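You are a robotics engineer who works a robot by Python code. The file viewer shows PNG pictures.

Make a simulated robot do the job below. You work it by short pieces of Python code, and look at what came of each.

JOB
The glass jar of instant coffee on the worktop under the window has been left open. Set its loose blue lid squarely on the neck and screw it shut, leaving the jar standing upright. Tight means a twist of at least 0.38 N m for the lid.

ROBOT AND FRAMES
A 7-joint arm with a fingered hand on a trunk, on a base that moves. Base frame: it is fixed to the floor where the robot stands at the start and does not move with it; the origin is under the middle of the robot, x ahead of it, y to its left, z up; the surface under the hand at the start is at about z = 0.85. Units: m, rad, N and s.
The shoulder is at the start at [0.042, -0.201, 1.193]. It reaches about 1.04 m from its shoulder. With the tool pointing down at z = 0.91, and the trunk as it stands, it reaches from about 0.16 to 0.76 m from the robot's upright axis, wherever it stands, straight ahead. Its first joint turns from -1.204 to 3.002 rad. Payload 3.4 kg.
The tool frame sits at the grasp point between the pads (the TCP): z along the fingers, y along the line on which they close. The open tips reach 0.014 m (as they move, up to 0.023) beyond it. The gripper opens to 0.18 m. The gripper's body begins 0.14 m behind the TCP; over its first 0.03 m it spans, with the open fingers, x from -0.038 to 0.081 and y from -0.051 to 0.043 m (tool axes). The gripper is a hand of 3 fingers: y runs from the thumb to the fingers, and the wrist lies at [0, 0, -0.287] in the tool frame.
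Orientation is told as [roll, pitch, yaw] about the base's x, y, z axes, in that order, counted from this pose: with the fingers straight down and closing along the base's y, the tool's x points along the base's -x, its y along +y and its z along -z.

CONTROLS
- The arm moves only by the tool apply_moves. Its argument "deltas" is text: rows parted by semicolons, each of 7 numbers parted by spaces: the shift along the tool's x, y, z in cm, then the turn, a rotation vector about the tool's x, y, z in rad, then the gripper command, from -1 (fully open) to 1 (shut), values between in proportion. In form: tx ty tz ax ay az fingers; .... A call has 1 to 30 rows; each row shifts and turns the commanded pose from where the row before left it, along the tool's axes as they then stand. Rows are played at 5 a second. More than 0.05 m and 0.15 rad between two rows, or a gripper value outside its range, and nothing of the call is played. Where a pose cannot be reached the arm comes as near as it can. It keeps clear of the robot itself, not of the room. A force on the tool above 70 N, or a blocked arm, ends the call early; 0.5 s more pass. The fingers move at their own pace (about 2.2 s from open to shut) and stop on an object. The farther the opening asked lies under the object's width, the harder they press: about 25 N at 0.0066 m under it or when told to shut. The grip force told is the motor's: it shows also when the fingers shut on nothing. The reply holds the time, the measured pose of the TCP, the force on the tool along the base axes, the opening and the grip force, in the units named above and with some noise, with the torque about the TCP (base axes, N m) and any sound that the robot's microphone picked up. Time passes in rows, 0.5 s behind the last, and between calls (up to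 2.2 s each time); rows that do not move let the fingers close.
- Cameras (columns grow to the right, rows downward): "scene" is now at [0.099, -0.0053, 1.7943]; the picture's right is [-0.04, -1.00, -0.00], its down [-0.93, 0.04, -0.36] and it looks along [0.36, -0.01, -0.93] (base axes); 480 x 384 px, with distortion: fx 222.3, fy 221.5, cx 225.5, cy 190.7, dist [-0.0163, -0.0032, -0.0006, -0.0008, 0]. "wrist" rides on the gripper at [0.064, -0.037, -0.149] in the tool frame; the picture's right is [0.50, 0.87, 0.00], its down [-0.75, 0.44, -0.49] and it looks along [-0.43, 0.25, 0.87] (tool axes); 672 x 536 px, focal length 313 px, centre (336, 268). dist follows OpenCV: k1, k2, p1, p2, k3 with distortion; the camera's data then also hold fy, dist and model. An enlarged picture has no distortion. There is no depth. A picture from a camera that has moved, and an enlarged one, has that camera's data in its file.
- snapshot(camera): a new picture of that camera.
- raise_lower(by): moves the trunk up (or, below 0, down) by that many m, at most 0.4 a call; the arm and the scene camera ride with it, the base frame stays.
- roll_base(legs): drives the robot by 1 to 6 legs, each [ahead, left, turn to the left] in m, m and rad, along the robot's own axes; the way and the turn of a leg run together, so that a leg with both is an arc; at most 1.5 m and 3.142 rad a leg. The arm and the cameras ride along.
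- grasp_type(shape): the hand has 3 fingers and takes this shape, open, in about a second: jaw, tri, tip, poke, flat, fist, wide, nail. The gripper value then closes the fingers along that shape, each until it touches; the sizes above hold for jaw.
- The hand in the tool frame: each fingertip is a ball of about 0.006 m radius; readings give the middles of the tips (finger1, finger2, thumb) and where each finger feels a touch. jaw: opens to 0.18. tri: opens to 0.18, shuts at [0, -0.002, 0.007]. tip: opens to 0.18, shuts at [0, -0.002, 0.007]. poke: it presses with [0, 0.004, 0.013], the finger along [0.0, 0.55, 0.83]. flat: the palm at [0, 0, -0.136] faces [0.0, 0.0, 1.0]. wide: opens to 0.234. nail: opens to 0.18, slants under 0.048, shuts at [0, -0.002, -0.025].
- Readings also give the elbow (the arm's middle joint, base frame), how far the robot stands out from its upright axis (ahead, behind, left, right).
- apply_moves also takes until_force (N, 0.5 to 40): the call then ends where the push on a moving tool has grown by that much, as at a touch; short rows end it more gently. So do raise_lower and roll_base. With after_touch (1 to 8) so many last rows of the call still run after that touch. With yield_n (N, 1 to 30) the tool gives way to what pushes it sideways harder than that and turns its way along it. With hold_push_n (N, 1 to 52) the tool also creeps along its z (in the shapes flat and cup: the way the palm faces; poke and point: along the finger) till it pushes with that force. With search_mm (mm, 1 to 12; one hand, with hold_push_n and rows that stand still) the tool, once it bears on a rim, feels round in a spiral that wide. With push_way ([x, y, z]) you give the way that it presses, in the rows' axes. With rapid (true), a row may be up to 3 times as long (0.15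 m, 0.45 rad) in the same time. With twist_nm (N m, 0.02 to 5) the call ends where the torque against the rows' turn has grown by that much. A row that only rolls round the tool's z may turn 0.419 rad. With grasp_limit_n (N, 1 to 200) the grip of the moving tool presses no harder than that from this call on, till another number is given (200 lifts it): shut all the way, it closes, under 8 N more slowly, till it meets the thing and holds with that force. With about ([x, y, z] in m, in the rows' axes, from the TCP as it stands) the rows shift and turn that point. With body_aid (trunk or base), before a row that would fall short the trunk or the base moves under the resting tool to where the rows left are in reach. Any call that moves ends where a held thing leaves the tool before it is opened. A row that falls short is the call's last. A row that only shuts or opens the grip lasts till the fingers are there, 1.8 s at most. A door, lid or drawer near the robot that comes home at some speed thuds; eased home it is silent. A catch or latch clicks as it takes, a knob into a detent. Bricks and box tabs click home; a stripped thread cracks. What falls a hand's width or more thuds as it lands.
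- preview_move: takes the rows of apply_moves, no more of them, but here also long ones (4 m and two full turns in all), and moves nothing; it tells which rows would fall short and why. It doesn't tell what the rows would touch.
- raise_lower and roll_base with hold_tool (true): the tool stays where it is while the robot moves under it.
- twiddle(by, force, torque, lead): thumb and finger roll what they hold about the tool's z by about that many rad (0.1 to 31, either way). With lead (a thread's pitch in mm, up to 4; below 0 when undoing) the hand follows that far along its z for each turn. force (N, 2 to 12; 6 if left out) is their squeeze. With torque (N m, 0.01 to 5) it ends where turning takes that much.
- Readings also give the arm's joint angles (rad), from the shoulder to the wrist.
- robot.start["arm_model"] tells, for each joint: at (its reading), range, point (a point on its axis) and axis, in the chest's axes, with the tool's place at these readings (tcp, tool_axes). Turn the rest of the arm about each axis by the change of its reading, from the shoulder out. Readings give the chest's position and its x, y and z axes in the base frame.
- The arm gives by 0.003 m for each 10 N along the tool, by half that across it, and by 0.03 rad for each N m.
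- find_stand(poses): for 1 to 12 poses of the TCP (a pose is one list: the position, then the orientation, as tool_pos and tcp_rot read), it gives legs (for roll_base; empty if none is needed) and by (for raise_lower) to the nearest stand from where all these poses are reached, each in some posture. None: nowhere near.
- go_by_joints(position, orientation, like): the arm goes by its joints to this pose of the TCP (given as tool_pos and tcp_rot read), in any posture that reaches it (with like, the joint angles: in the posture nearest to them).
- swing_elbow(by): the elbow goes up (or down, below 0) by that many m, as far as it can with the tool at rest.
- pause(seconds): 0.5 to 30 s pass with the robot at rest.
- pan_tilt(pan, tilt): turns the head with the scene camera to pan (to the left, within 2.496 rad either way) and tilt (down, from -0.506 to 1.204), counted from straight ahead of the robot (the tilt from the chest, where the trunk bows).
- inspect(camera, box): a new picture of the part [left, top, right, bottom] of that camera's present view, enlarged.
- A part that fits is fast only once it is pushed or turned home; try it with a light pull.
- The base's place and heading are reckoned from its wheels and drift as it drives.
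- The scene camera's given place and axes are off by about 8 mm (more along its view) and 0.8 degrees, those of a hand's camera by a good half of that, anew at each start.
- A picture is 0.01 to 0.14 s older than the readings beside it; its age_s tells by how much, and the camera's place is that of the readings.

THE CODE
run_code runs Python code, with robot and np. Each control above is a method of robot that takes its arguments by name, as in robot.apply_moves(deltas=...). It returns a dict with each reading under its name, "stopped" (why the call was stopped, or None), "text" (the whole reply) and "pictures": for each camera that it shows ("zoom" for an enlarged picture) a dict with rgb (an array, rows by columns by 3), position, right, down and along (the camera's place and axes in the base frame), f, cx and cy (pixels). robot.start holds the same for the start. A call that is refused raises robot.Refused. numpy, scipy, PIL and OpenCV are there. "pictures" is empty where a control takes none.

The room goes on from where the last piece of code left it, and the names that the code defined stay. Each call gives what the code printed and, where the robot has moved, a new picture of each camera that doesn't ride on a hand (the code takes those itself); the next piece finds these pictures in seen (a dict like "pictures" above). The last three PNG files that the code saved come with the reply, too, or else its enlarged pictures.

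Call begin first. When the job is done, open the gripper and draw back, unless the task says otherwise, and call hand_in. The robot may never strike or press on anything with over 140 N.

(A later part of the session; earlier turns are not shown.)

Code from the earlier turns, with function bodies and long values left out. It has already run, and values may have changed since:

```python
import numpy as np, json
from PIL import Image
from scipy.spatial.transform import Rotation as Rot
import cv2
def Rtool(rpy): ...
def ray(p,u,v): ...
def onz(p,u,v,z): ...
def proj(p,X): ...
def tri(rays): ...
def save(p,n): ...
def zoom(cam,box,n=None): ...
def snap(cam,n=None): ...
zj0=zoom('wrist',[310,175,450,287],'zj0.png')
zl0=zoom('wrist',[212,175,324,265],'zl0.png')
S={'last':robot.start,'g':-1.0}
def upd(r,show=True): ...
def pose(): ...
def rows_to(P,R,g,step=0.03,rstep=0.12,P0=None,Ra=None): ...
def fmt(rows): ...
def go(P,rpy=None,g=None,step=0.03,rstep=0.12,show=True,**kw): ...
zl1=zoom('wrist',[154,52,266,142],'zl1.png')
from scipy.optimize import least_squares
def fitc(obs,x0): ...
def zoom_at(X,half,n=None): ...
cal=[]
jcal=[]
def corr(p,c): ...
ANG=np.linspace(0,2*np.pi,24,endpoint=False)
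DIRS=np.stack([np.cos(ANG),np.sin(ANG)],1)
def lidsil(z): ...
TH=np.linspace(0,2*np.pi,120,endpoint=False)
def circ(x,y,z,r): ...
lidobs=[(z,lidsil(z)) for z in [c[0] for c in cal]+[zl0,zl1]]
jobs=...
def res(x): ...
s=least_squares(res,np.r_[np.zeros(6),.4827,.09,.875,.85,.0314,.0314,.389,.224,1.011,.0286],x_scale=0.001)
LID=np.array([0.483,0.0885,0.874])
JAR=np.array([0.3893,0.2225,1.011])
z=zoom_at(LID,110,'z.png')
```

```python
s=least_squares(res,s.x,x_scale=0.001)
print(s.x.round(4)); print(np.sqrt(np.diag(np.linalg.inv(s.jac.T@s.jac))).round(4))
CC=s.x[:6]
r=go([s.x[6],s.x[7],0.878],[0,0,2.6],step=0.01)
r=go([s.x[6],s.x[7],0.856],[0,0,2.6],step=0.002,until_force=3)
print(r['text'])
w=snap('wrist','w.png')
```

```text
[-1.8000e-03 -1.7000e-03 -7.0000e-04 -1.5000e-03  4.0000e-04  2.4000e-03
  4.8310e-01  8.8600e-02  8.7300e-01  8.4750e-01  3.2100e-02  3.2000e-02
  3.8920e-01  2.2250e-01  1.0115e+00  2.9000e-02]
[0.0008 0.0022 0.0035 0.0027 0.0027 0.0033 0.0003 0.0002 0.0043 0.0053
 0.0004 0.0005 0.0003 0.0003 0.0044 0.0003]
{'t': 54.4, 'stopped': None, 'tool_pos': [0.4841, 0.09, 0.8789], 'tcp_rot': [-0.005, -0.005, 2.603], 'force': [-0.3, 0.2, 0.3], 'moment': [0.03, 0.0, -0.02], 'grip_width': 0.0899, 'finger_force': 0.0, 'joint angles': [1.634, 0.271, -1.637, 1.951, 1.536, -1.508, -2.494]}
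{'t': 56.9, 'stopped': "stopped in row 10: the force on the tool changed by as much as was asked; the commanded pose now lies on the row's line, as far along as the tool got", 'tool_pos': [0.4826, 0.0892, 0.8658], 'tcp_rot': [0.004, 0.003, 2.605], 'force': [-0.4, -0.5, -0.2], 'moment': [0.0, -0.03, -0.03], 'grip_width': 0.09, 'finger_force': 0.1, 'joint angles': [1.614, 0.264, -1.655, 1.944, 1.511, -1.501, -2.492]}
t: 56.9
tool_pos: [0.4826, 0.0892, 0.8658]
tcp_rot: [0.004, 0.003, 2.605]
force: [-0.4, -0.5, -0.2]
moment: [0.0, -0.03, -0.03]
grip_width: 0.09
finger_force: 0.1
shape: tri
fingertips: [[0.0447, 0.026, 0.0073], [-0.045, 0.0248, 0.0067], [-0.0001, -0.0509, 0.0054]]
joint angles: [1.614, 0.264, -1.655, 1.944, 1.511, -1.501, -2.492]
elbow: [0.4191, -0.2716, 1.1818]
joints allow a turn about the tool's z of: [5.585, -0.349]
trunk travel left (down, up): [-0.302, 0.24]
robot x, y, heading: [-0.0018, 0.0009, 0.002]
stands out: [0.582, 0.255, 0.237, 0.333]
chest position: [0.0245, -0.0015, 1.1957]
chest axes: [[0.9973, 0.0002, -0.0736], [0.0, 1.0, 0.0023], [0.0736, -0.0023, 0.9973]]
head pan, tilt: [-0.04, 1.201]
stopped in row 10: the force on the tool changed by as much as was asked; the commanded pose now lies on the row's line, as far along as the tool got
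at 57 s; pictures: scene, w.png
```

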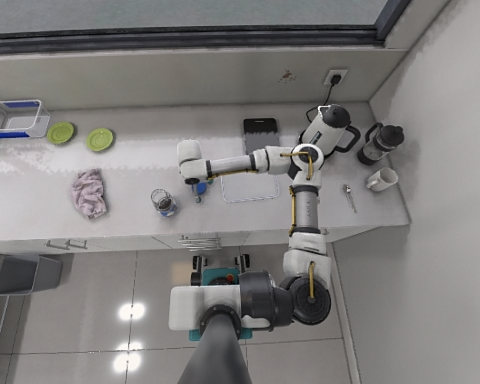

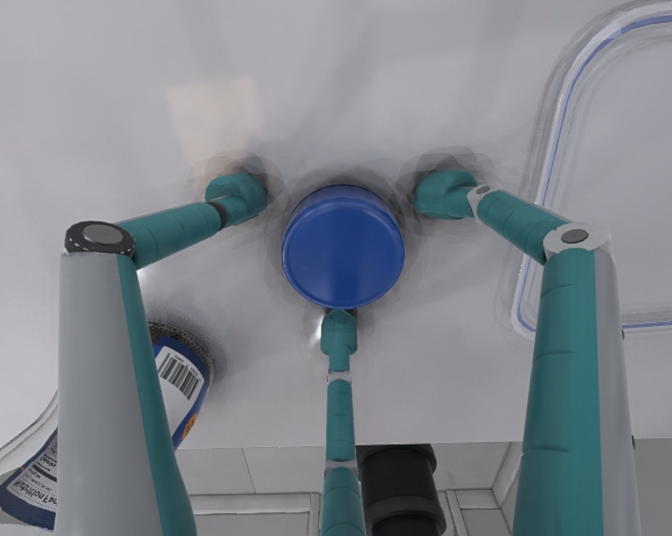

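```python
r=go([0.4831,0.0886,0.8705],[0,0,2.6],step=0.01)
r=go([0.4831,0.0886,0.8705],[0,0,2.6],step=0.01)
r=upd(robot.apply_moves(deltas='0 0 0 0 0 0 0.2; 0 0 0 0 0 0 0.2'))
r=upd(robot.apply_moves(deltas='0 0 0 0 0 0 1; 0 0 0 0 0 0 1; 0 0 0 0 0 0 1',grasp_limit_n=8)); S['g']=1
print(r['text'])
r=upd(robot.apply_moves(deltas='0 0 0 0 0 0 1; 0 0 0 0 0 0 1; 0 0 0 0 0 0 1',grasp_limit_n=200)); S['g']=1
print(r['text'])
w=snap('wrist','w.png')
z=zoom('wrist',[226,160,456,344],'z.png')
```

```text
{'t': 57.6, 'stopped': None, 'tool_pos': [0.4828, 0.0874, 0.8684], 'tcp_rot': [-0.005, -0.006, 2.596], 'force': [-0.1, -0.2, -0.6], 'moment': [-0.01, 0.02, 0.01], 'grip_width': 0.0904, 'finger_force': 0.0, 'joint angles': [1.618, 0.274, -1.644, 1.953, 1.518, -1.499, -2.485]}
{'t': 58.5, 'stopped': None, 'tool_pos': [0.4842, 0.0904, 0.8715], 'tcp_rot': [0.004, 0.004, 2.604], 'force': [-0.2, -0.6, -0.3], 'moment': [0.02, 0.03, 0.04], 'grip_width': 0.0904, 'finger_force': 0.0, 'joint angles': [1.625, 0.262, -1.646, 1.944, 1.522, -1.511, -2.491]}
{'t': 60.1, 'stopped': None, 'tool_pos': [0.4844, 0.0904, 0.8715], 'tcp_rot': [0.004, 0.004, 2.604], 'force': [-0.1, 0.2, -0.6], 'moment': [-0.04, -0.01, 0.02], 'grip_width': 0.0724, 'finger_force': 0.1, 'joint angles': [1.625, 0.262, -1.646, 1.944, 1.522, -1.511, -2.491]}
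{'t': 61.4, 'stopped': None, 'tool_pos': [0.4843, 0.0904, 0.8715], 'tcp_rot': [0.004, 0.004, 2.604], 'force': [-0.9, 0.7, 0.5], 'moment': [0.02, 0.0, -0.02], 'grip_width': 0.06, 'finger_force': 7.4, 'joint angles': [1.625, 0.262, -1.646, 1.944, 1.522, -1.511, -2.491]}
t: 61.4
tool_pos: [0.4843, 0.0904, 0.8715]
tcp_rot: [0.004, 0.004, 2.604]
force: [-0.9, 0.7, 0.5]
mean force: [-0.03, -0.08, -0.15]
moment: [0.02, 0.0, -0.02]
grip_width: 0.06
finger_force: 7.4
shape: tri
fingertips: [[0.0319, 0.0177, 0.0074], [-0.0308, 0.0181, 0.0072], [-0.0004, -0.0361, 0.0067]]
touch: [[0.0288, 0.0173, 0.0069], [-0.0281, 0.0156, 0.0075], [-0.0009, -0.0321, 0.0065]]
joint angles: [1.625, 0.262, -1.646, 1.944, 1.522, -1.511, -2.491]
elbow: [0.4214, -0.2727, 1.1838]
joints allow a turn about the tool's z of: [5.585, -0.349]
trunk travel left (down, up): [-0.302, 0.24]
robot x, y, heading: [-0.0017, 0.0009, 0.002]
stands out: [0.583, 0.255, 0.237, 0.332]
chest position: [0.0246, -0.0013, 1.1957]
chest axes: [[0.9973, 0.0002, -0.0736], [0.0, 1.0, 0.0021], [0.0736, -0.0021, 0.9973]]
head pan, tilt: [-0.04, 1.201]
{'t': 62.2, 'stopped': None, 'tool_pos': [0.4843, 0.0904, 0.8715], 'tcp_rot': [0.004, 0.004, 2.604], 'force': [-0.3, -0.6, 0.4], 'moment': [0.0, -0.02, -0.02], 'grip_width': 0.0597, 'finger_force': 25.2, 'joint angles': [1.625, 0.262, -1.646, 1.944, 1.522, -1.511, -2.491]}
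t: 62.2
tool_pos: [0.4843, 0.0904, 0.8715]
tcp_rot: [0.004, 0.004, 2.604]
force: [-0.3, -0.6, 0.4]
mean force: [-0.05, -0.11, 0.06]
moment: [0.0, -0.02, -0.02]
grip_width: 0.0597
finger_force: 25.2
shape: tri
fingertips: [[0.0309, 0.0187, 0.0068], [-0.0313, 0.0191, 0.0073], [-0.0001, -0.0339, 0.006]]
touch: [[0.028, 0.017, 0.0063], [-0.0273, 0.0163, 0.0061], [-0.0006, -0.0311, 0.0059]]
joint angles: [1.625, 0.262, -1.646, 1.944, 1.522, -1.511, -2.491]
elbow: [0.4214, -0.2727, 1.1838]
joints allow a turn about the tool's z of: [5.585, -0.349]
trunk travel left (down, up): [-0.302, 0.24]
robot x, y, heading: [-0.0017, 0.0009, 0.002]
stands out: [0.583, 0.255, 0.237, 0.332]
chest position: [0.0246, -0.0014, 1.1957]
chest axes: [[0.9973, 0.0002, -0.0736], [0.0, 1.0, 0.0021], [0.0736, -0.0021, 0.9973]]
head pan, tilt: [-0.04, 1.201]
at 62 s; pictures: scene, w.png, z.png
```

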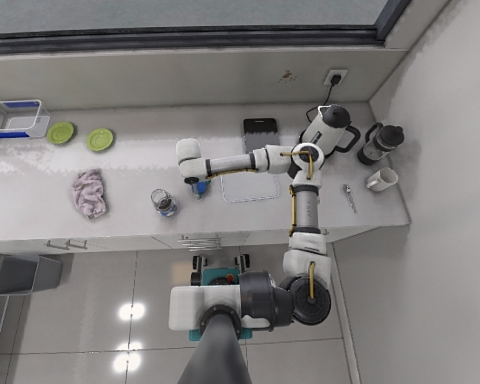

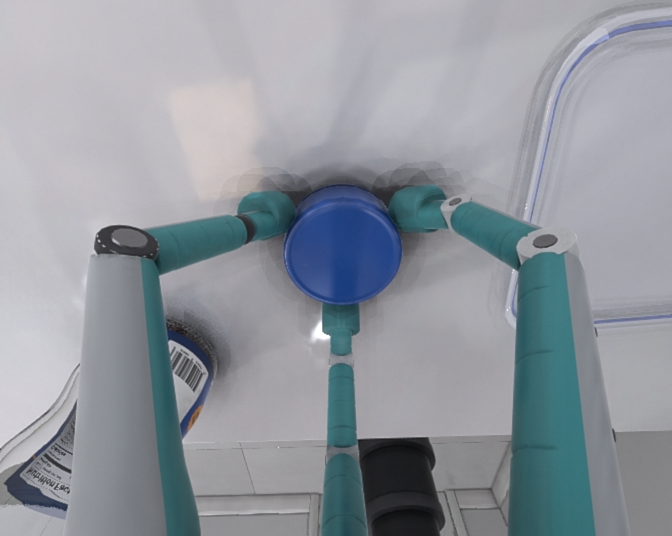

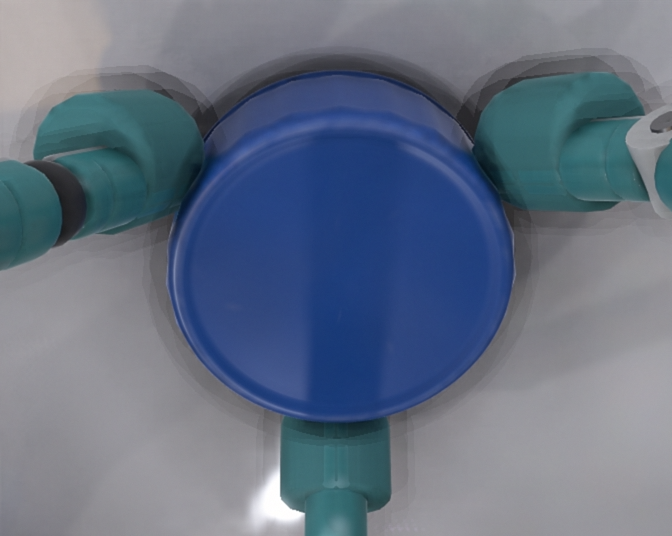

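```python
zgrip=z
r=go([0.4843,0.0904,0.90],None,step=0.008)
r=go([0.4843,0.0904,1.07],None,step=0.025)
r=go([0.3892,0.2225,1.07],[0,0,2.6],step=0.02)
r=upd(robot.pause(seconds=0.5)); print(r['text'])
w=snap('wrist','w.png')
z=zoom('wrist',[226,120,456,304],'z.png')
zs=zoom('scene',[125,165,205,229],'zs.png')
```

```text
{'t': 63.4, 'stopped': None, 'tool_pos': [0.483, 0.0892, 0.8998], 'tcp_rot': [0.004, 0.004, 2.604], 'force': [0.0, -0.1, 0.3], 'moment': [-0.01, -0.01, -0.02], 'grip_width': 0.0597, 'finger_force': 25.4, 'joint angles': [1.658, 0.265, -1.606, 1.953, 1.571, -1.545, -2.489]}
{'t': 65.4, 'stopped': None, 'tool_pos': [0.4845, 0.0898, 1.0685], 'tcp_rot': [0.004, 0.003, 2.604], 'force': [1.2, 0.2, 0.0], 'moment': [-0.04, 0.03, 0.01], 'grip_width': 0.0598, 'finger_force': 25.0, 'joint angles': [1.852, 0.241, -1.389, 1.85, 1.838, -1.738, -2.525]}
{'t': 67.8, 'stopped': None, 'tool_pos': [0.3889, 0.2227, 1.0714], 'tcp_rot': [-0.003, 0.001, 2.596], 'force': [-0.7, 0.4, 0.0], 'moment': [0.0, -0.03, 0.0], 'grip_width': 0.0598, 'finger_force': 25.3, 'joint angles': [1.909, -0.077, -1.363, 1.775, 1.871, -1.693, -2.267]}
{'t': 68.3, 'stopped': None, 'tool_pos': [0.3888, 0.223, 1.0716], 'tcp_rot': [-0.005, 0.001, 2.596], 'force': [-0.8, -0.8, -0.4], 'moment': [-0.02, 0.02, 0.03], 'grip_width': 0.0598, 'finger_force': 24.8, 'joint angles': [1.909, -0.079, -1.363, 1.775, 1.871, -1.693, -2.269]}
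t: 68.3
tool_pos: [0.3888, 0.223, 1.0716]
tcp_rot: [-0.005, 0.001, 2.596]
force: [-0.8, -0.8, -0.4]
mean force: [-0.2, 0.07, -0.22]
moment: [-0.02, 0.02, 0.03]
grip_width: 0.0598
finger_force: 24.8
shape: tri
fingertips: [[0.0304, 0.0181, 0.0069], [-0.0308, 0.0184, 0.0067], [-0.0007, -0.0339, 0.0064]]
touch: [[0.0283, 0.0162, 0.0068], [-0.0295, 0.0173, 0.0074], [0.0002, -0.0315, 0.006]]
joint angles: [1.909, -0.079, -1.363, 1.775, 1.871, -1.693, -2.269]
elbow: [0.4045, -0.1386, 1.3067]
trunk travel left (down, up): [-0.303, 0.239]
robot x, y, heading: [-0.0017, 0.0009, 0.002]
stands out: [0.488, 0.255, 0.297, 0.265]
chest position: [0.0233, -0.0009, 1.2001]
chest axes: [[0.9976, 0.0001, -0.0696], [0.0, 1.0, 0.0008], [0.0696, -0.0008, 0.9976]]
head pan, tilt: [-0.04, 1.201]
at 68 s; pictures: scene, w.png, z.png, zs.png
```

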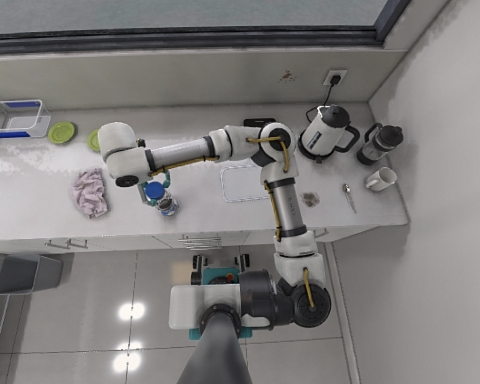

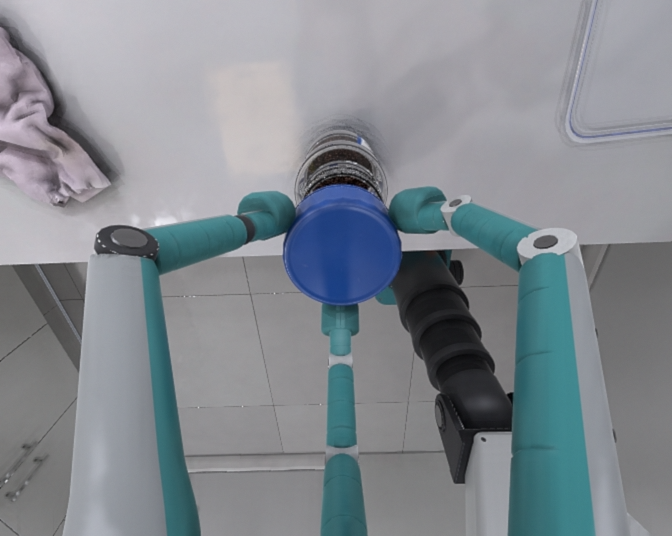

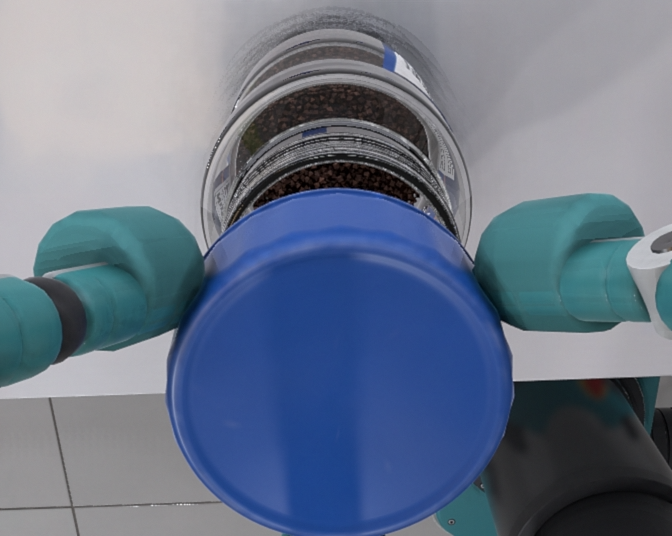

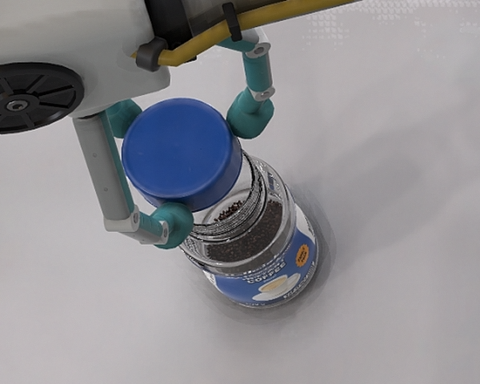

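```python
def overlay(z,circs,n,sc=2):
    q=corr(z,CC); im=cv2.resize(z['rgb'],None,fx=sc,fy=sc,interpolation=cv2.INTER_CUBIC).copy()
    for c,col in circs:
        for u,v in proj(q,circ(*c)): cv2.circle(im,(int((u+.5)*sc),int((v+.5)*sc)),1,col,-1)
    Image.fromarray(im).save(n)
def fitlid(z,zt):
    s_=lidsil(z); q=corr(z,CC)
    keep=np.ones(len(s_),bool)
    def f(x):
        P=np.vstack([circ(x[0],x[1],x[2]-0.001,0.0321),circ(x[0],x[1],x[2]-0.0255,0.032)])
        return (proj(q,P)@DIRS.T).max(0)-s_
    P,_=pose()
    o=least_squares(f,[P[0],P[1],zt],x_scale=0.001,loss='soft_l1'); return o.x,np.abs(o.fun).max()
r=go([0.3892,0.2225,1.040],[0,0,2.6],step=0.008)
r=upd(robot.pause(seconds=0.5))
z=zoom('wrist',[240,150,440,310],'z.png')
L,e=fitlid(z,1.044); print(L.round(4),e,(L-pose()[0]).round(4))
overlay(z,[((0.3892,0.2225,1.0115,0.029),(255,0,0)),((L[0],L[1],L[2]-0.0255,0.032),(0,255,0)),((0.3892,0.2225,0.85,0.039),(255,255,0))],'o.png')
zs=zoom('scene',[125,165,205,229],'zs.png')
```

```text
{'t': 69.5, 'stopped': None, 'tool_pos': [0.3888, 0.223, 1.041], 'tcp_rot': [-0.005, 0.001, 2.596], 'force': [0.6, -0.2, 0.1], 'moment': [0.02, -0.02, 0.01], 'grip_width': 0.0594, 'finger_force': 24.6, 'joint angles': [1.864, -0.072, -1.405, 1.81, 1.82, -1.66, -2.255]}
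{'t': 70.0, 'stopped': None, 'tool_pos': [0.3886, 0.2229, 1.041], 'tcp_rot': [-0.005, 0.001, 2.596], 'force': [0.2, -0.4, -0.9], 'moment': [-0.01, 0.02, 0.0], 'grip_width': 0.0594, 'finger_force': 24.7, 'joint angles': [1.864, -0.072, -1.405, 1.812, 1.82, -1.66, -2.255]}
[0.4198 0.2206 1.0924] 183.59703268927382 [ 0.0312 -0.0023  0.0514]
at 70 s; pictures: scene, z.png, o.png, zs.png
```

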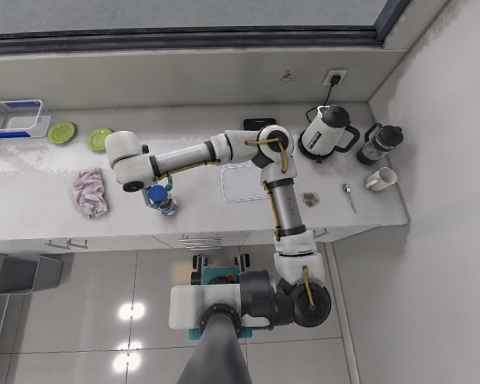

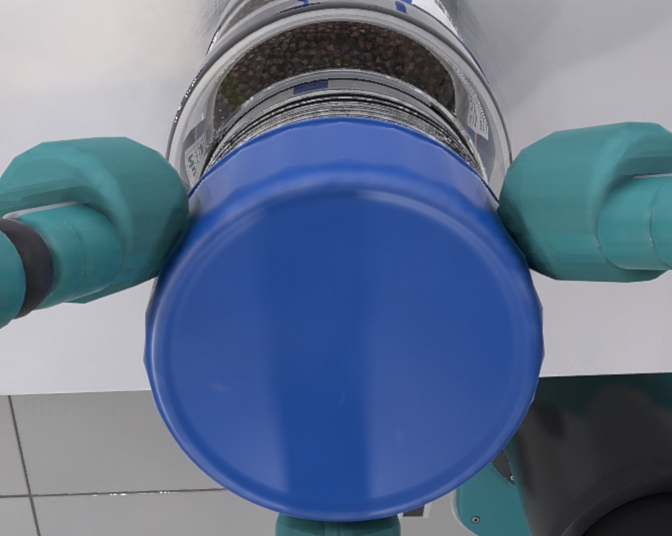

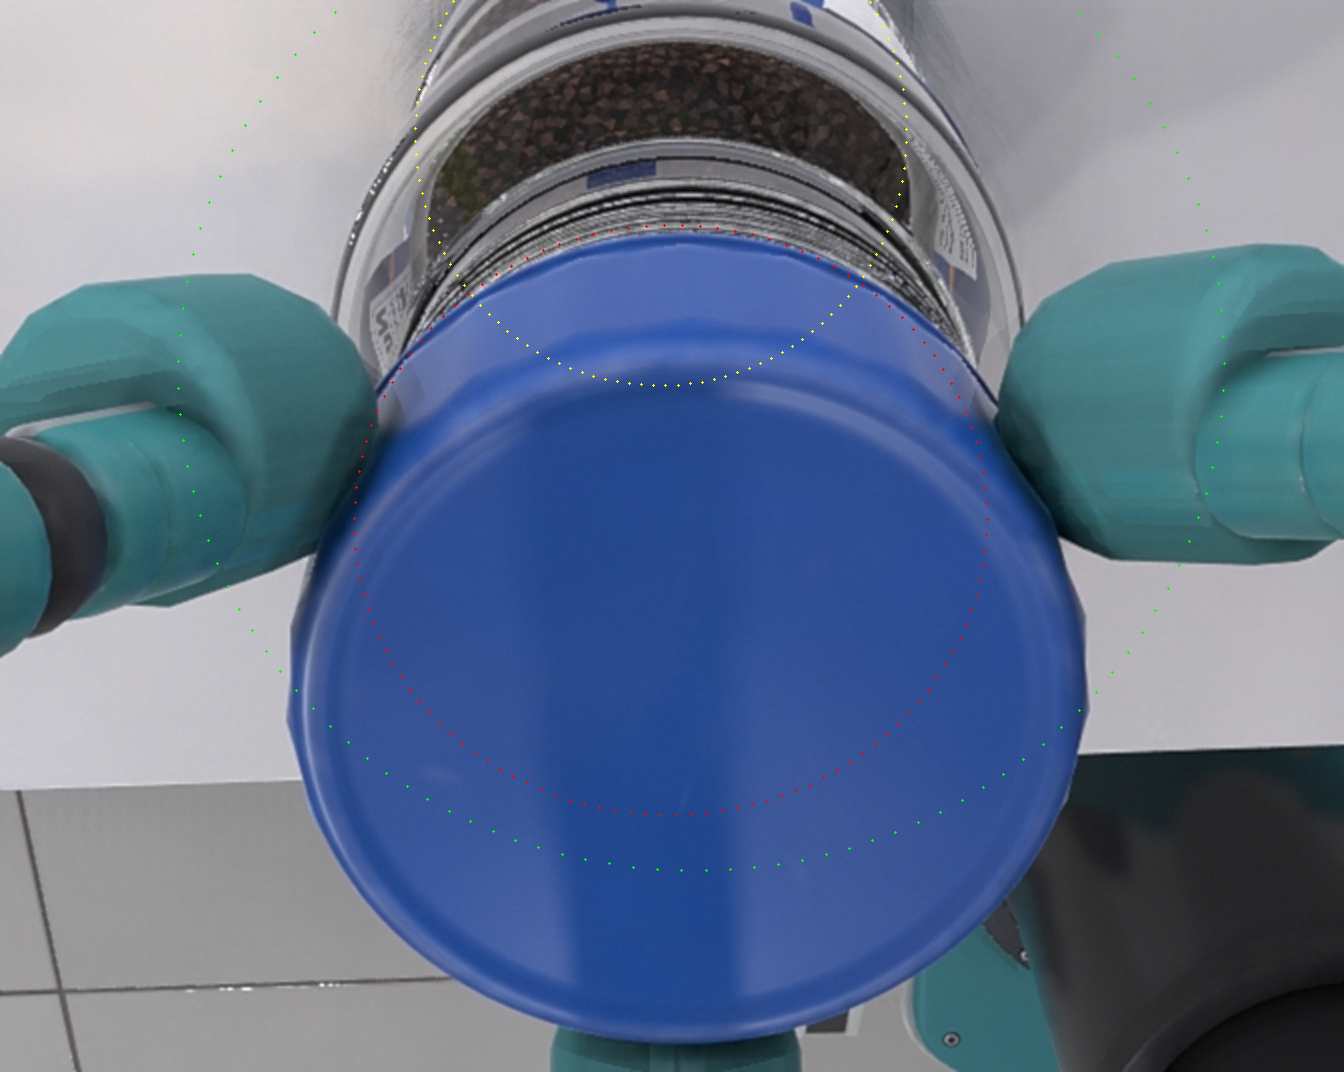

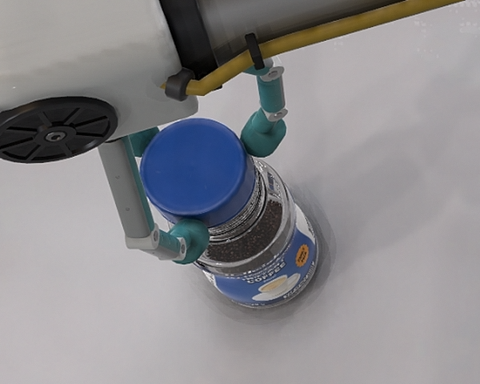

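```python
def lidsil2(z):
    im=z['rgb'].astype(int)
    m=(((im[...,2]-im[...,0])>22)&((im[...,2]-im[...,1])>20)).astype(np.uint8)
    m=cv2.morphologyEx(m,cv2.MORPH_OPEN,np.ones((3,3),np.uint8))
    n,l,st,ce=cv2.connectedComponentsWithStats(m)
    k=1+np.argmax(st[1:,4])
    ys,xs=np.nonzero(l==k)
    return (np.stack([xs,ys],1)@DIRS.T).max(0)
def fitlid(z,zt):
    s_=lidsil2(z); q=corr(z,CC)
    def f(x):
        P=np.vstack([circ(x[0],x[1],x[2]-0.001,0.0321),circ(x[0],x[1],x[2]-0.0255,0.032)])
        return (proj(q,P)@DIRS.T).max(0)-s_
    P,_=pose()
    o=least_squares(f,[P[0],P[1],zt],x_scale=0.001,loss='soft_l1'); return o.x,np.abs(o.fun).max()
L,e=fitlid(z,1.044); print(L.round(4),e,(L-pose()[0]).round(4))
overlay(z,[((0.3892,0.2225,1.0115,0.029),(255,0,0)),((L[0],L[1],L[2]-0.0255,0.032),(0,255,0)),((0.3892,0.2225,0.985,0.031),(255,255,0)),((0.3892,0.2225,0.965,0.039),(255,0,255))],'o.png')
overlay(jcal[3][0],[((0.3892,0.2225,1.0115,0.029),(255,0,0)),((0.3892,0.2225,0.985,0.031),(255,255,0)),((0.3892,0.2225,0.965,0.039),(255,0,255))],'o2.png')
```

```text
[0.3872 0.2216 1.0431] 3.931521871788675 [-0.0014 -0.0013  0.0021]
at 70 s; pictures: o.png, o2.png
```

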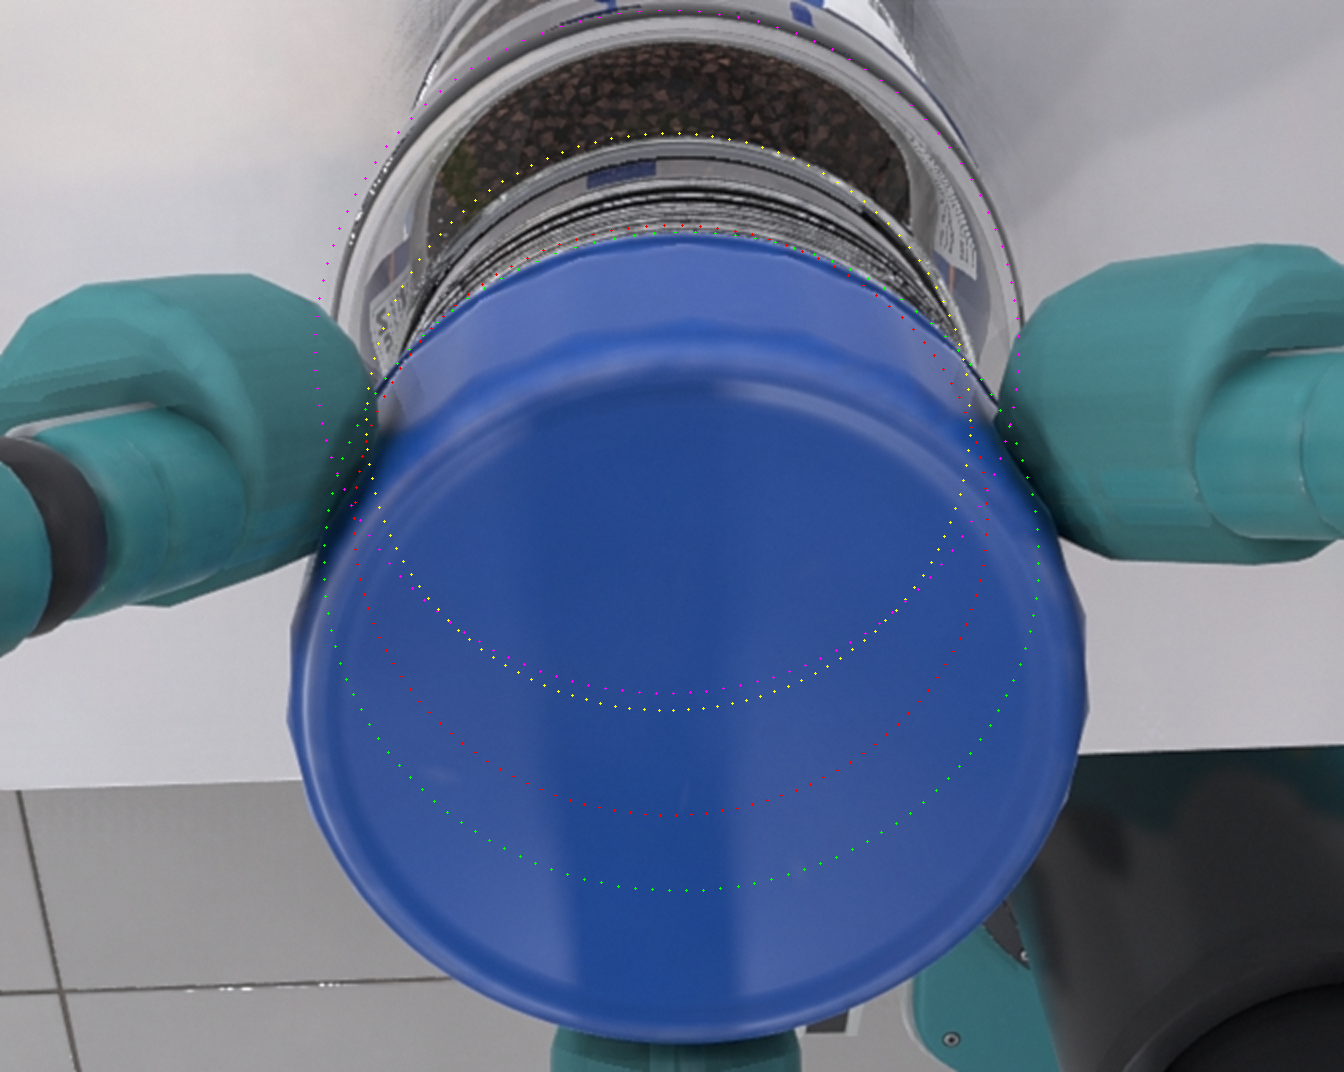

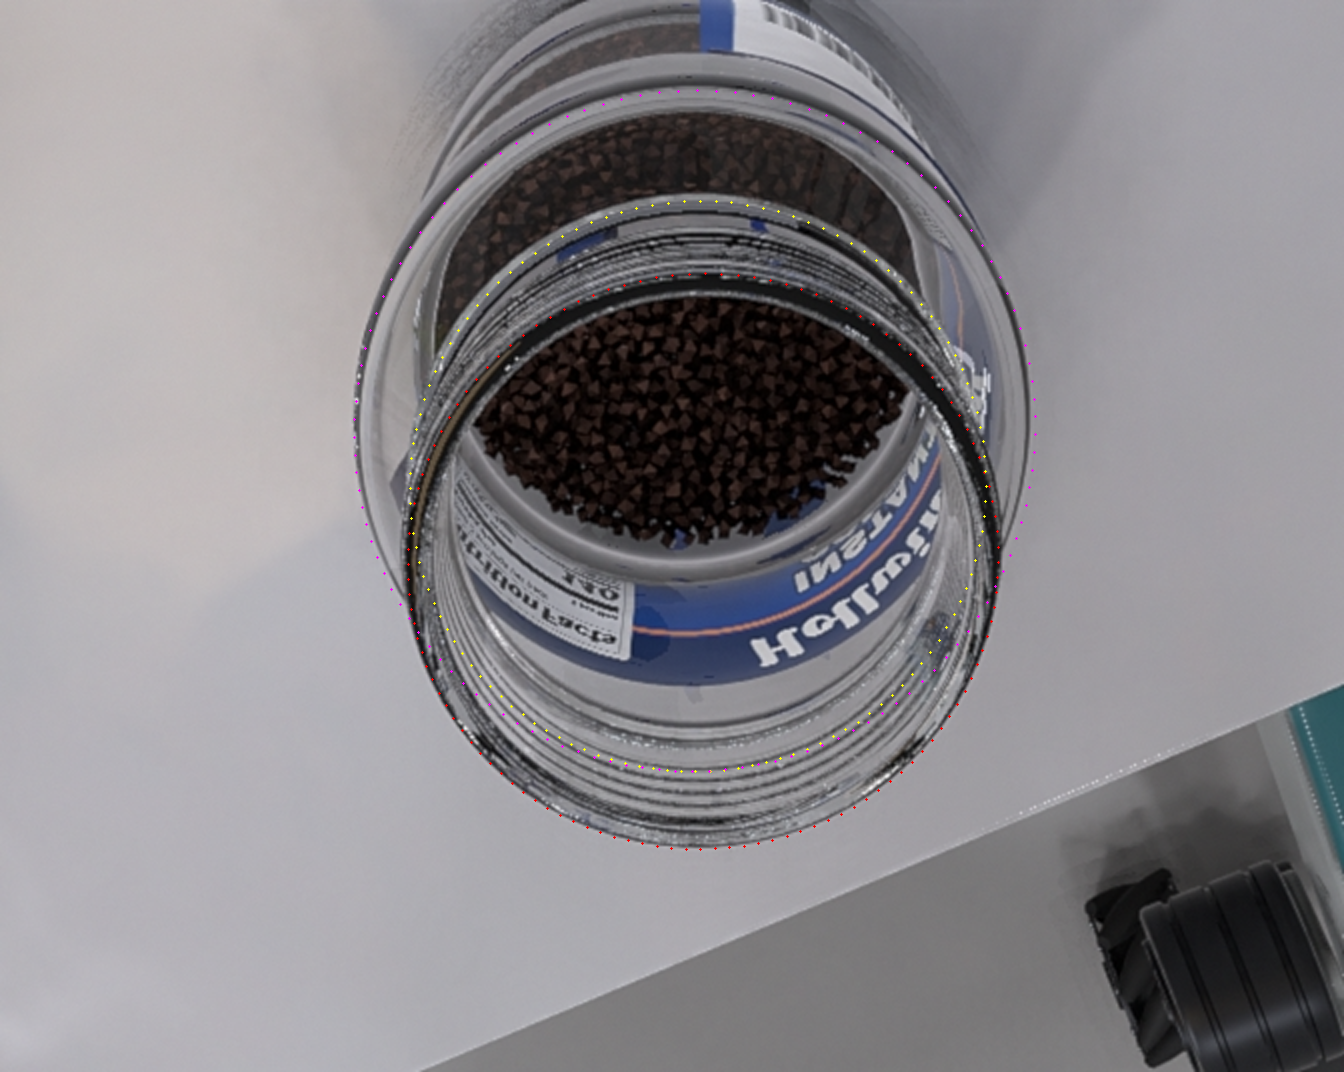

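```python
r=robot.apply_moves(deltas=fmt([[0,0,0.15,0,0,0,1]]*22),until_force=3); upd(r)
r=upd(robot.pause(seconds=1.0)); print(r['text'])
z=zoom('wrist',[240,150,440,310],'z.png')
zs=zoom('scene',[125,165,205,229],'zs.png')
```

```text
{'t': 74.5, 'stopped': "stopped in row 20: the force on the tool changed by as much as was asked; the commanded pose now lies on the row's line, as far along as the tool got", 'tool_pos': [0.39, 0.2231, 1.0141], 'tcp_rot': [-0.001, 0.001, 2.596], 'force': [0.1, -0.2, -0.6], 'moment': [-0.14, 0.05, -0.02], 'grip_width': 0.0598, 'finger_force': 24.8, 'joint angles': [1.826, -0.072, -1.443, 1.829, 1.778, -1.635, -2.248]}
{'t': 75.5, 'stopped': None, 'tool_pos': [0.3901, 0.2231, 1.0142], 'tcp_rot': [-0.001, 0.001, 2.596], 'force': [0.7, -1.6, -0.2], 'moment': [-0.06, 0.03, 0.06], 'grip_width': 0.0597, 'finger_force': 24.9, 'joint angles': [1.826, -0.07, -1.443, 1.831, 1.777, -1.634, -2.248]}
t: 75.5
tool_pos: [0.3901, 0.2231, 1.0142]
tcp_rot: [-0.001, 0.001, 2.596]
force: [0.7, -1.6, -0.2]
mean force: [0.23, -0.25, -0.17]
moment: [-0.06, 0.03, 0.06]
grip_width: 0.0597
finger_force: 24.9
shape: tri
fingertips: [[0.0314, 0.0184, 0.0076], [-0.0308, 0.0184, 0.0067], [-0.0004, -0.0339, 0.0059]]
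touch: [[0.0275, 0.0172, 0.0064], [-0.0288, 0.0169, 0.0069], [0.0, -0.031, 0.006]]
joint angles: [1.826, -0.07, -1.443, 1.831, 1.777, -1.634, -2.248]
elbow: [0.4142, -0.1397, 1.2752]
trunk travel left (down, up): [-0.307, 0.236]
robot x, y, heading: [-0.0017, 0.0009, 0.002]
stands out: [0.492, 0.255, 0.296, 0.265]
chest position: [0.0234, -0.001, 1.2001]
chest axes: [[0.9976, 0.0001, -0.0697], [0.0, 1.0, 0.0009], [0.0697, -0.0009, 0.9976]]
head pan, tilt: [-0.04, 1.201]
at 76 s; pictures: scene, z.png, zs.png
```

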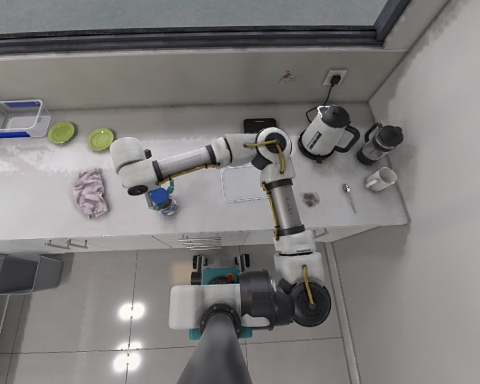

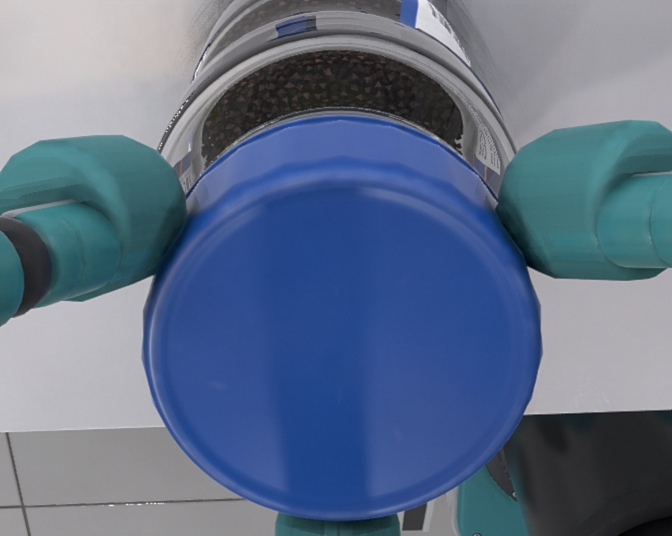

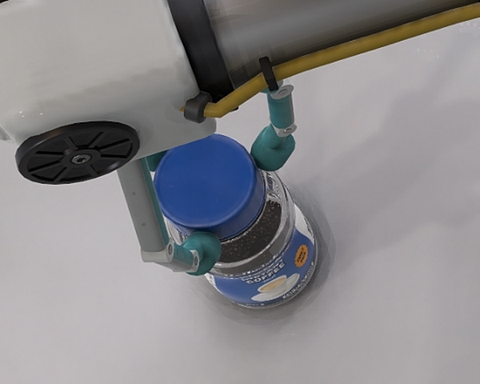

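```python
def brief(r):
    S['last']=r
    print({k:r.get(k) for k in ['t','stopped','tool_pos','tcp_rot','force','mean force','moment','grip_width','finger_force']}, 'j7',r['joint angles'][6])
    ex=[l for l in r['text'].split('\n') if not any(l.startswith(k) for k in ['t:','tool_pos','tcp_rot','force','mean force','moment','grip_w','finger_f','shape','joint angles','elbow','trunk','robot x','stands','chest','head','stopped'])]
    print('   ',ex)
    return r
r=brief(robot.apply_moves(deltas=fmt([[0,0,0,0,0,0,1]]*6),hold_push_n=8))
r=brief(robot.apply_moves(deltas=fmt([[0,0,0,0,0,0.1,1]]*10),hold_push_n=8,twist_nm=0.25))
z=zoom('wrist',[220,110,460,302],'z.png')
zs=zoom('scene',[125,165,205,229],'zs.png')
```

```text
{'t': 77.0, 'stopped': None, 'tool_pos': [0.3902, 0.2232, 1.0136], 'tcp_rot': [-0.003, 0.001, 2.596], 'force': [-0.2, 0.1, 7.4], 'mean force': [0.1, -0.48, 7.32], 'moment': [-0.06, 0.05, 0.04], 'grip_width': 0.0598, 'finger_force': 25.4} j7 -2.25
    ['fingertips: [[0.0305, 0.0188, 0.0051], [-0.0308, 0.0184, 0.0067], [-0.0004, -0.0339, 0.0059]]', 'touch: [[0.0278, 0.0168, 0.0063], [-0.0283, 0.0173, 0.006], [-0.0001, -0.0308, 0.0058]]', "joints allow a turn about the tool's z of: [5.934, -0.698]"]
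{'t': 79.5, 'stopped': None, 'tool_pos': [0.389, 0.2224, 1.0125], 'tcp_rot': [0.001, -0.004, 1.607], 'force': [-1.1, -0.6, 8.6], 'mean force': None, 'moment': [-0.07, 0.08, 0.06], 'grip_width': 0.0598, 'finger_force': 25.0} j7 -1.269
    ['fingertips: [[0.0302, 0.0189, 0.0061], [-0.0308, 0.0184, 0.0067], [-0.0004, -0.0339, 0.0059]]', 'touch: [[0.0269, 0.0184, 0.0065], [-0.0295, 0.0168, 0.0071], [-0.0002, -0.0309, 0.0057]]', "joints allow a turn about the tool's z of: [4.887, -1.745]"]
at 80 s; pictures: scene, z.png, zs.png
```

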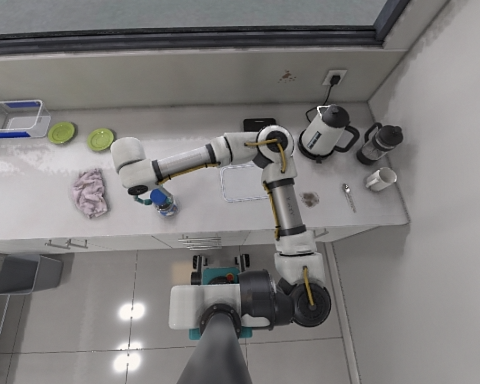

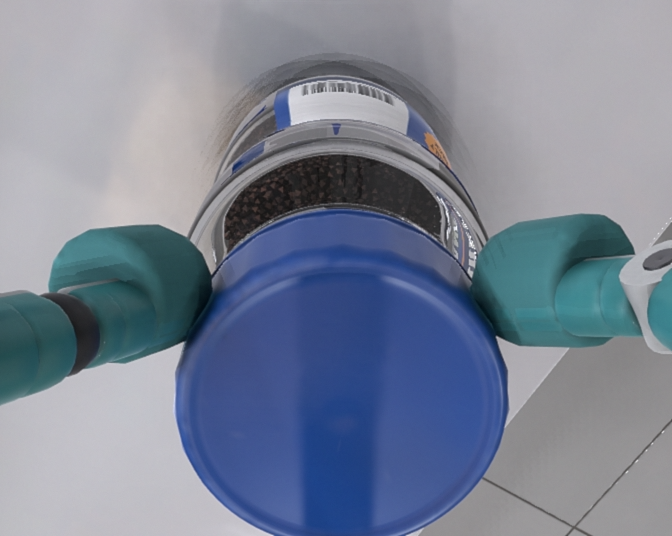

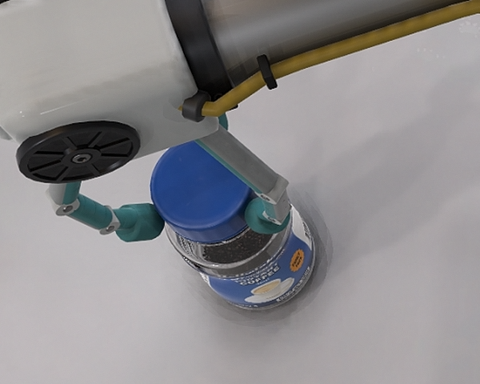

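```python
def look():
    z=zoom('wrist',[220,110,460,302],'z.png')
    zs=zoom('scene',[125,165,205,229],'zs.png')
    return z,zs
r=brief(robot.apply_moves(deltas=fmt([[0,0,0,0,0,0,1]]*5),hold_push_n=16))
r=brief(robot.apply_moves(deltas=fmt([[0,0,0,0,0,0.1,1]]*12),hold_push_n=16,twist_nm=0.2))
z,zs=look()
```

```text
{'t': 80.8, 'stopped': None, 'tool_pos': [0.3899, 0.2221, 1.012], 'tcp_rot': [0.001, -0.006, 1.604], 'force': [-1.7, -1.9, 15.4], 'mean force': [-1.33, -2.13, 12.9], 'moment': [-0.07, 0.01, 0.07], 'grip_width': 0.0602, 'finger_force': 24.9} j7 -1.269
    ['fingertips: [[0.0302, 0.0189, 0.0061], [-0.0306, 0.0188, 0.0061], [-0.0004, -0.0339, 0.0059]]', 'touch: [[0.0275, 0.018, 0.0056], [-0.0283, 0.0167, 0.0061], [0.0008, -0.0308, 0.0056]]', "joints allow a turn about the tool's z of: [4.887, -1.745]"]
{'t': 83.8, 'stopped': None, 'tool_pos': [0.3871, 0.2237, 1.0115], 'tcp_rot': [0.006, -0.005, 0.404], 'force': [-3.3, 0.2, 14.4], 'mean force': None, 'moment': [-0.01, 0.04, 0.04], 'grip_width': 0.0604, 'finger_force': 25.1} j7 -0.082
    ['fingertips: [[0.0313, 0.0184, 0.0057], [-0.0306, 0.0188, 0.0061], [-0.0004, -0.0339, 0.0059]]', 'touch: [[0.0276, 0.0176, 0.0061], [-0.0274, 0.0183, 0.0065], [-0.0001, -0.0306, 0.0053]]', "joints allow a turn about the tool's z of: [3.665, -2.967]"]
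at 84 s; pictures: scene, z.png, zs.png
```

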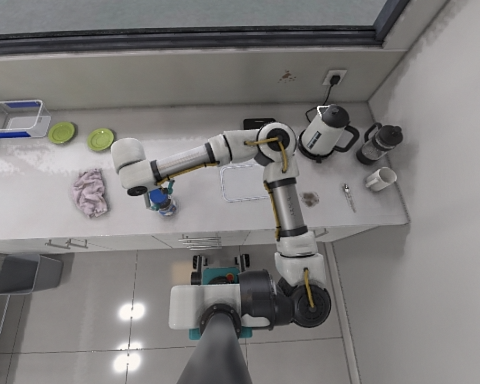

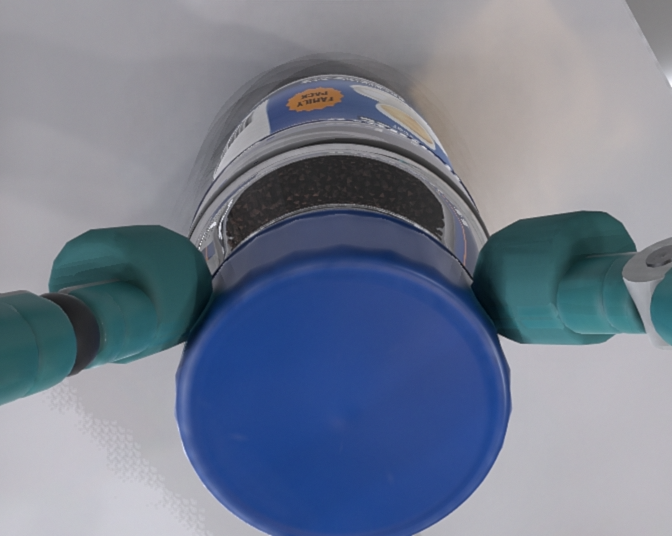

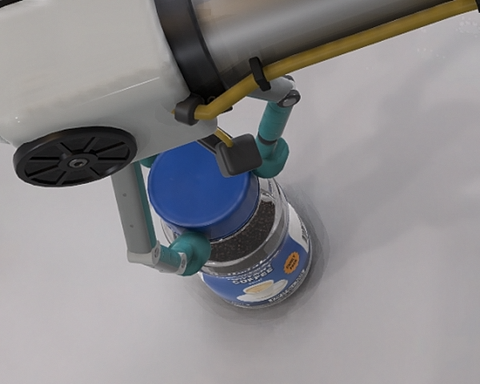

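```python
r=brief(robot.apply_moves(deltas=fmt([[0,0,0,0,0,0,1]]*5),hold_push_n=16))
r=brief(robot.apply_moves(deltas=fmt([[0,0,0,0,0,0.1,1]]*12),hold_push_n=16,twist_nm=0.2,about=[0,0.0015,0]))
r=brief(robot.pause(seconds=0.6))
z,zs=look()
```

```text
{'t': 85.0, 'stopped': None, 'tool_pos': [0.3871, 0.224, 1.0114], 'tcp_rot': [0.006, -0.005, 0.402], 'force': [-3.2, -0.4, 16.5], 'mean force': [-2.93, 0.1, 15.84], 'moment': [-0.07, 0.09, 0.06], 'grip_width': 0.0604, 'finger_force': 24.6} j7 -0.08
    ['fingertips: [[0.0315, 0.0186, 0.0062], [-0.0306, 0.0188, 0.0061], [-0.0004, -0.0339, 0.0059]]', 'touch: [[0.0284, 0.0173, 0.0062], [-0.0284, 0.0174, 0.0054], [0.0005, -0.0308, 0.0057]]', "joints allow a turn about the tool's z of: [3.665, -2.967]"]
{'t': 87.8, 'stopped': None, 'tool_pos': [0.3865, 0.2242, 1.0107], 'tcp_rot': [0.008, 0.001, -0.792], 'force': [-0.9, 1.9, 14.5], 'mean force': None, 'moment': [-0.02, 0.0, 0.06], 'grip_width': 0.0604, 'finger_force': 24.9} j7 1.094
    ['fingertips: [[0.0315, 0.0186, 0.0062], [-0.0306, 0.0188, 0.0061], [-0.0004, -0.0339, 0.0059]]', 'touch: [[0.0278, 0.0166, 0.0061], [-0.0294, 0.017, 0.0065], [0.0007, -0.0314, 0.0056]]', "joints allow a turn about the tool's z of: [2.443, -4.014]"]
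{'t': 88.5, 'stopped': None, 'tool_pos': [0.3865, 0.2242, 1.0107], 'tcp_rot': [0.01, 0.0, -0.794], 'force': [-1.2, 0.7, 15.2], 'mean force': [-1.07, 1.88, 14.76], 'moment': [-0.03, 0.06, 0.06], 'grip_width': 0.0604, 'finger_force': 24.9} j7 1.096
    ['fingertips: [[0.0293, 0.0186, 0.0059], [-0.0306, 0.0188, 0.0061], [-0.0004, -0.0339, 0.0059]]', 'touch: [[0.028, 0.0178, 0.0059], [-0.0286, 0.017, 0.0063], [0.0003, -0.0321, 0.0062]]']
at 88 s; pictures: scene, z.png, zs.png
```

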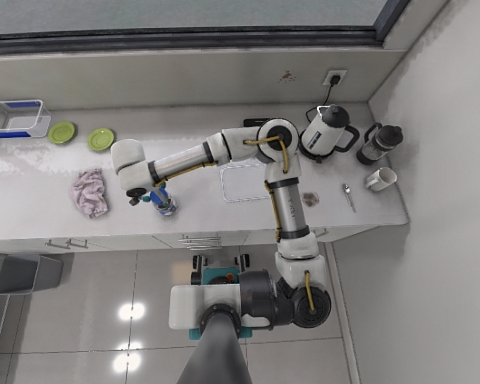

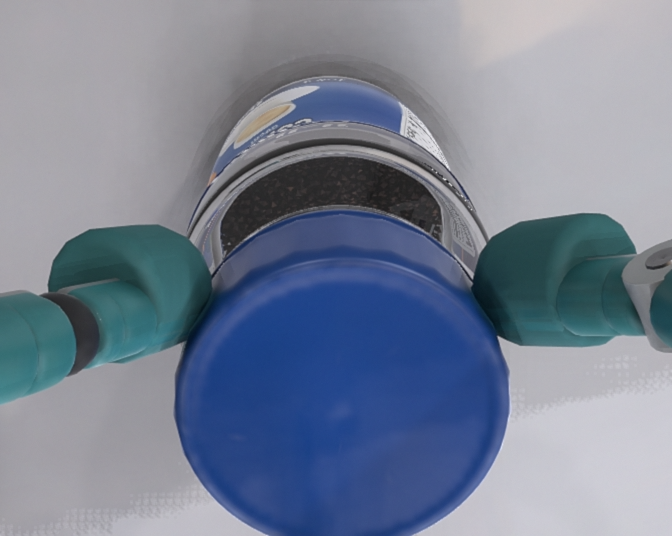

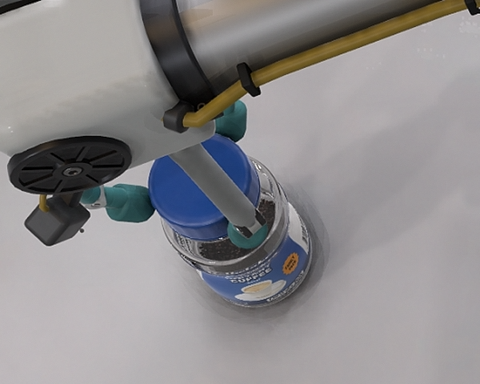

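```python
r=brief(robot.apply_moves(deltas=fmt([[0,0,0,0,0,0,1]]*4),hold_push_n=22))
r=brief(robot.apply_moves(deltas=fmt([[0,0,0,0,0,0.06,1]]*25),hold_push_n=22,twist_nm=0.15,about=[0,0.0015,0]))
r=brief(robot.pause(seconds=0.6))
z,zs=look()
```

```text
{'t': 89.5, 'stopped': None, 'tool_pos': [0.3885, 0.2244, 1.0096], 'tcp_rot': [0.016, 0.002, -0.797], 'force': [-2.6, 1.2, 23.1], 'mean force': [-2.32, 1.42, 19.12], 'moment': [0.03, -0.04, -0.04], 'grip_width': 0.0618, 'finger_force': 25.6} j7 1.101
    ['fingertips: [[0.0313, 0.018, 0.0062], [-0.0306, 0.0188, 0.0061], [-0.0004, -0.0338, 0.0044]]', 'touch: [[0.0283, 0.018, 0.0057], [-0.0287, 0.0168, 0.0058], [0.0002, -0.031, 0.0049]]', "joints allow a turn about the tool's z of: [2.443, -4.014]"]
{'t': 94.3, 'stopped': 'stopped in row 21: the torque grew by the amount asked; the commanded pose is now the measured one', 'tool_pos': [0.3889, 0.227, 1.0097], 'tcp_rot': [0.005, 0.006, -1.955], 'force': [-1.6, -0.7, 3.2], 'mean force': None, 'moment': [-0.11, -0.06, -0.02], 'grip_width': 0.062, 'finger_force': 25.7} j7 2.22
    ['fingertips: [[0.0322, 0.0171, 0.0059], [-0.03, 0.0193, 0.0058], [-0.0004, -0.0338, 0.0044]]', 'touch: [[0.0291, 0.0158, 0.0058], [-0.0279, 0.0181, 0.0057], [0.0003, -0.0316, 0.005]]', "joints allow a turn about the tool's z of: [1.396, -5.236]"]
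{'t': 94.9, 'stopped': None, 'tool_pos': [0.3872, 0.2257, 1.0099], 'tcp_rot': [0.008, 0.007, -1.959], 'force': [-1.1, -0.6, 2.7], 'mean force': [-0.92, -0.62, 3.15], 'moment': [-0.11, -0.07, -0.05], 'grip_width': 0.0617, 'finger_force': 25.0} j7 2.224
    ['fingertips: [[0.0321, 0.0158, 0.006], [-0.0306, 0.0198, 0.0064], [-0.0004, -0.0338, 0.0044]]', 'touch: [[0.0288, 0.0164, 0.0059], [-0.0268, 0.0183, 0.0054], [-0.0002, -0.031, 0.0046]]']
at 95 s; pictures: scene, z.png, zs.png
```

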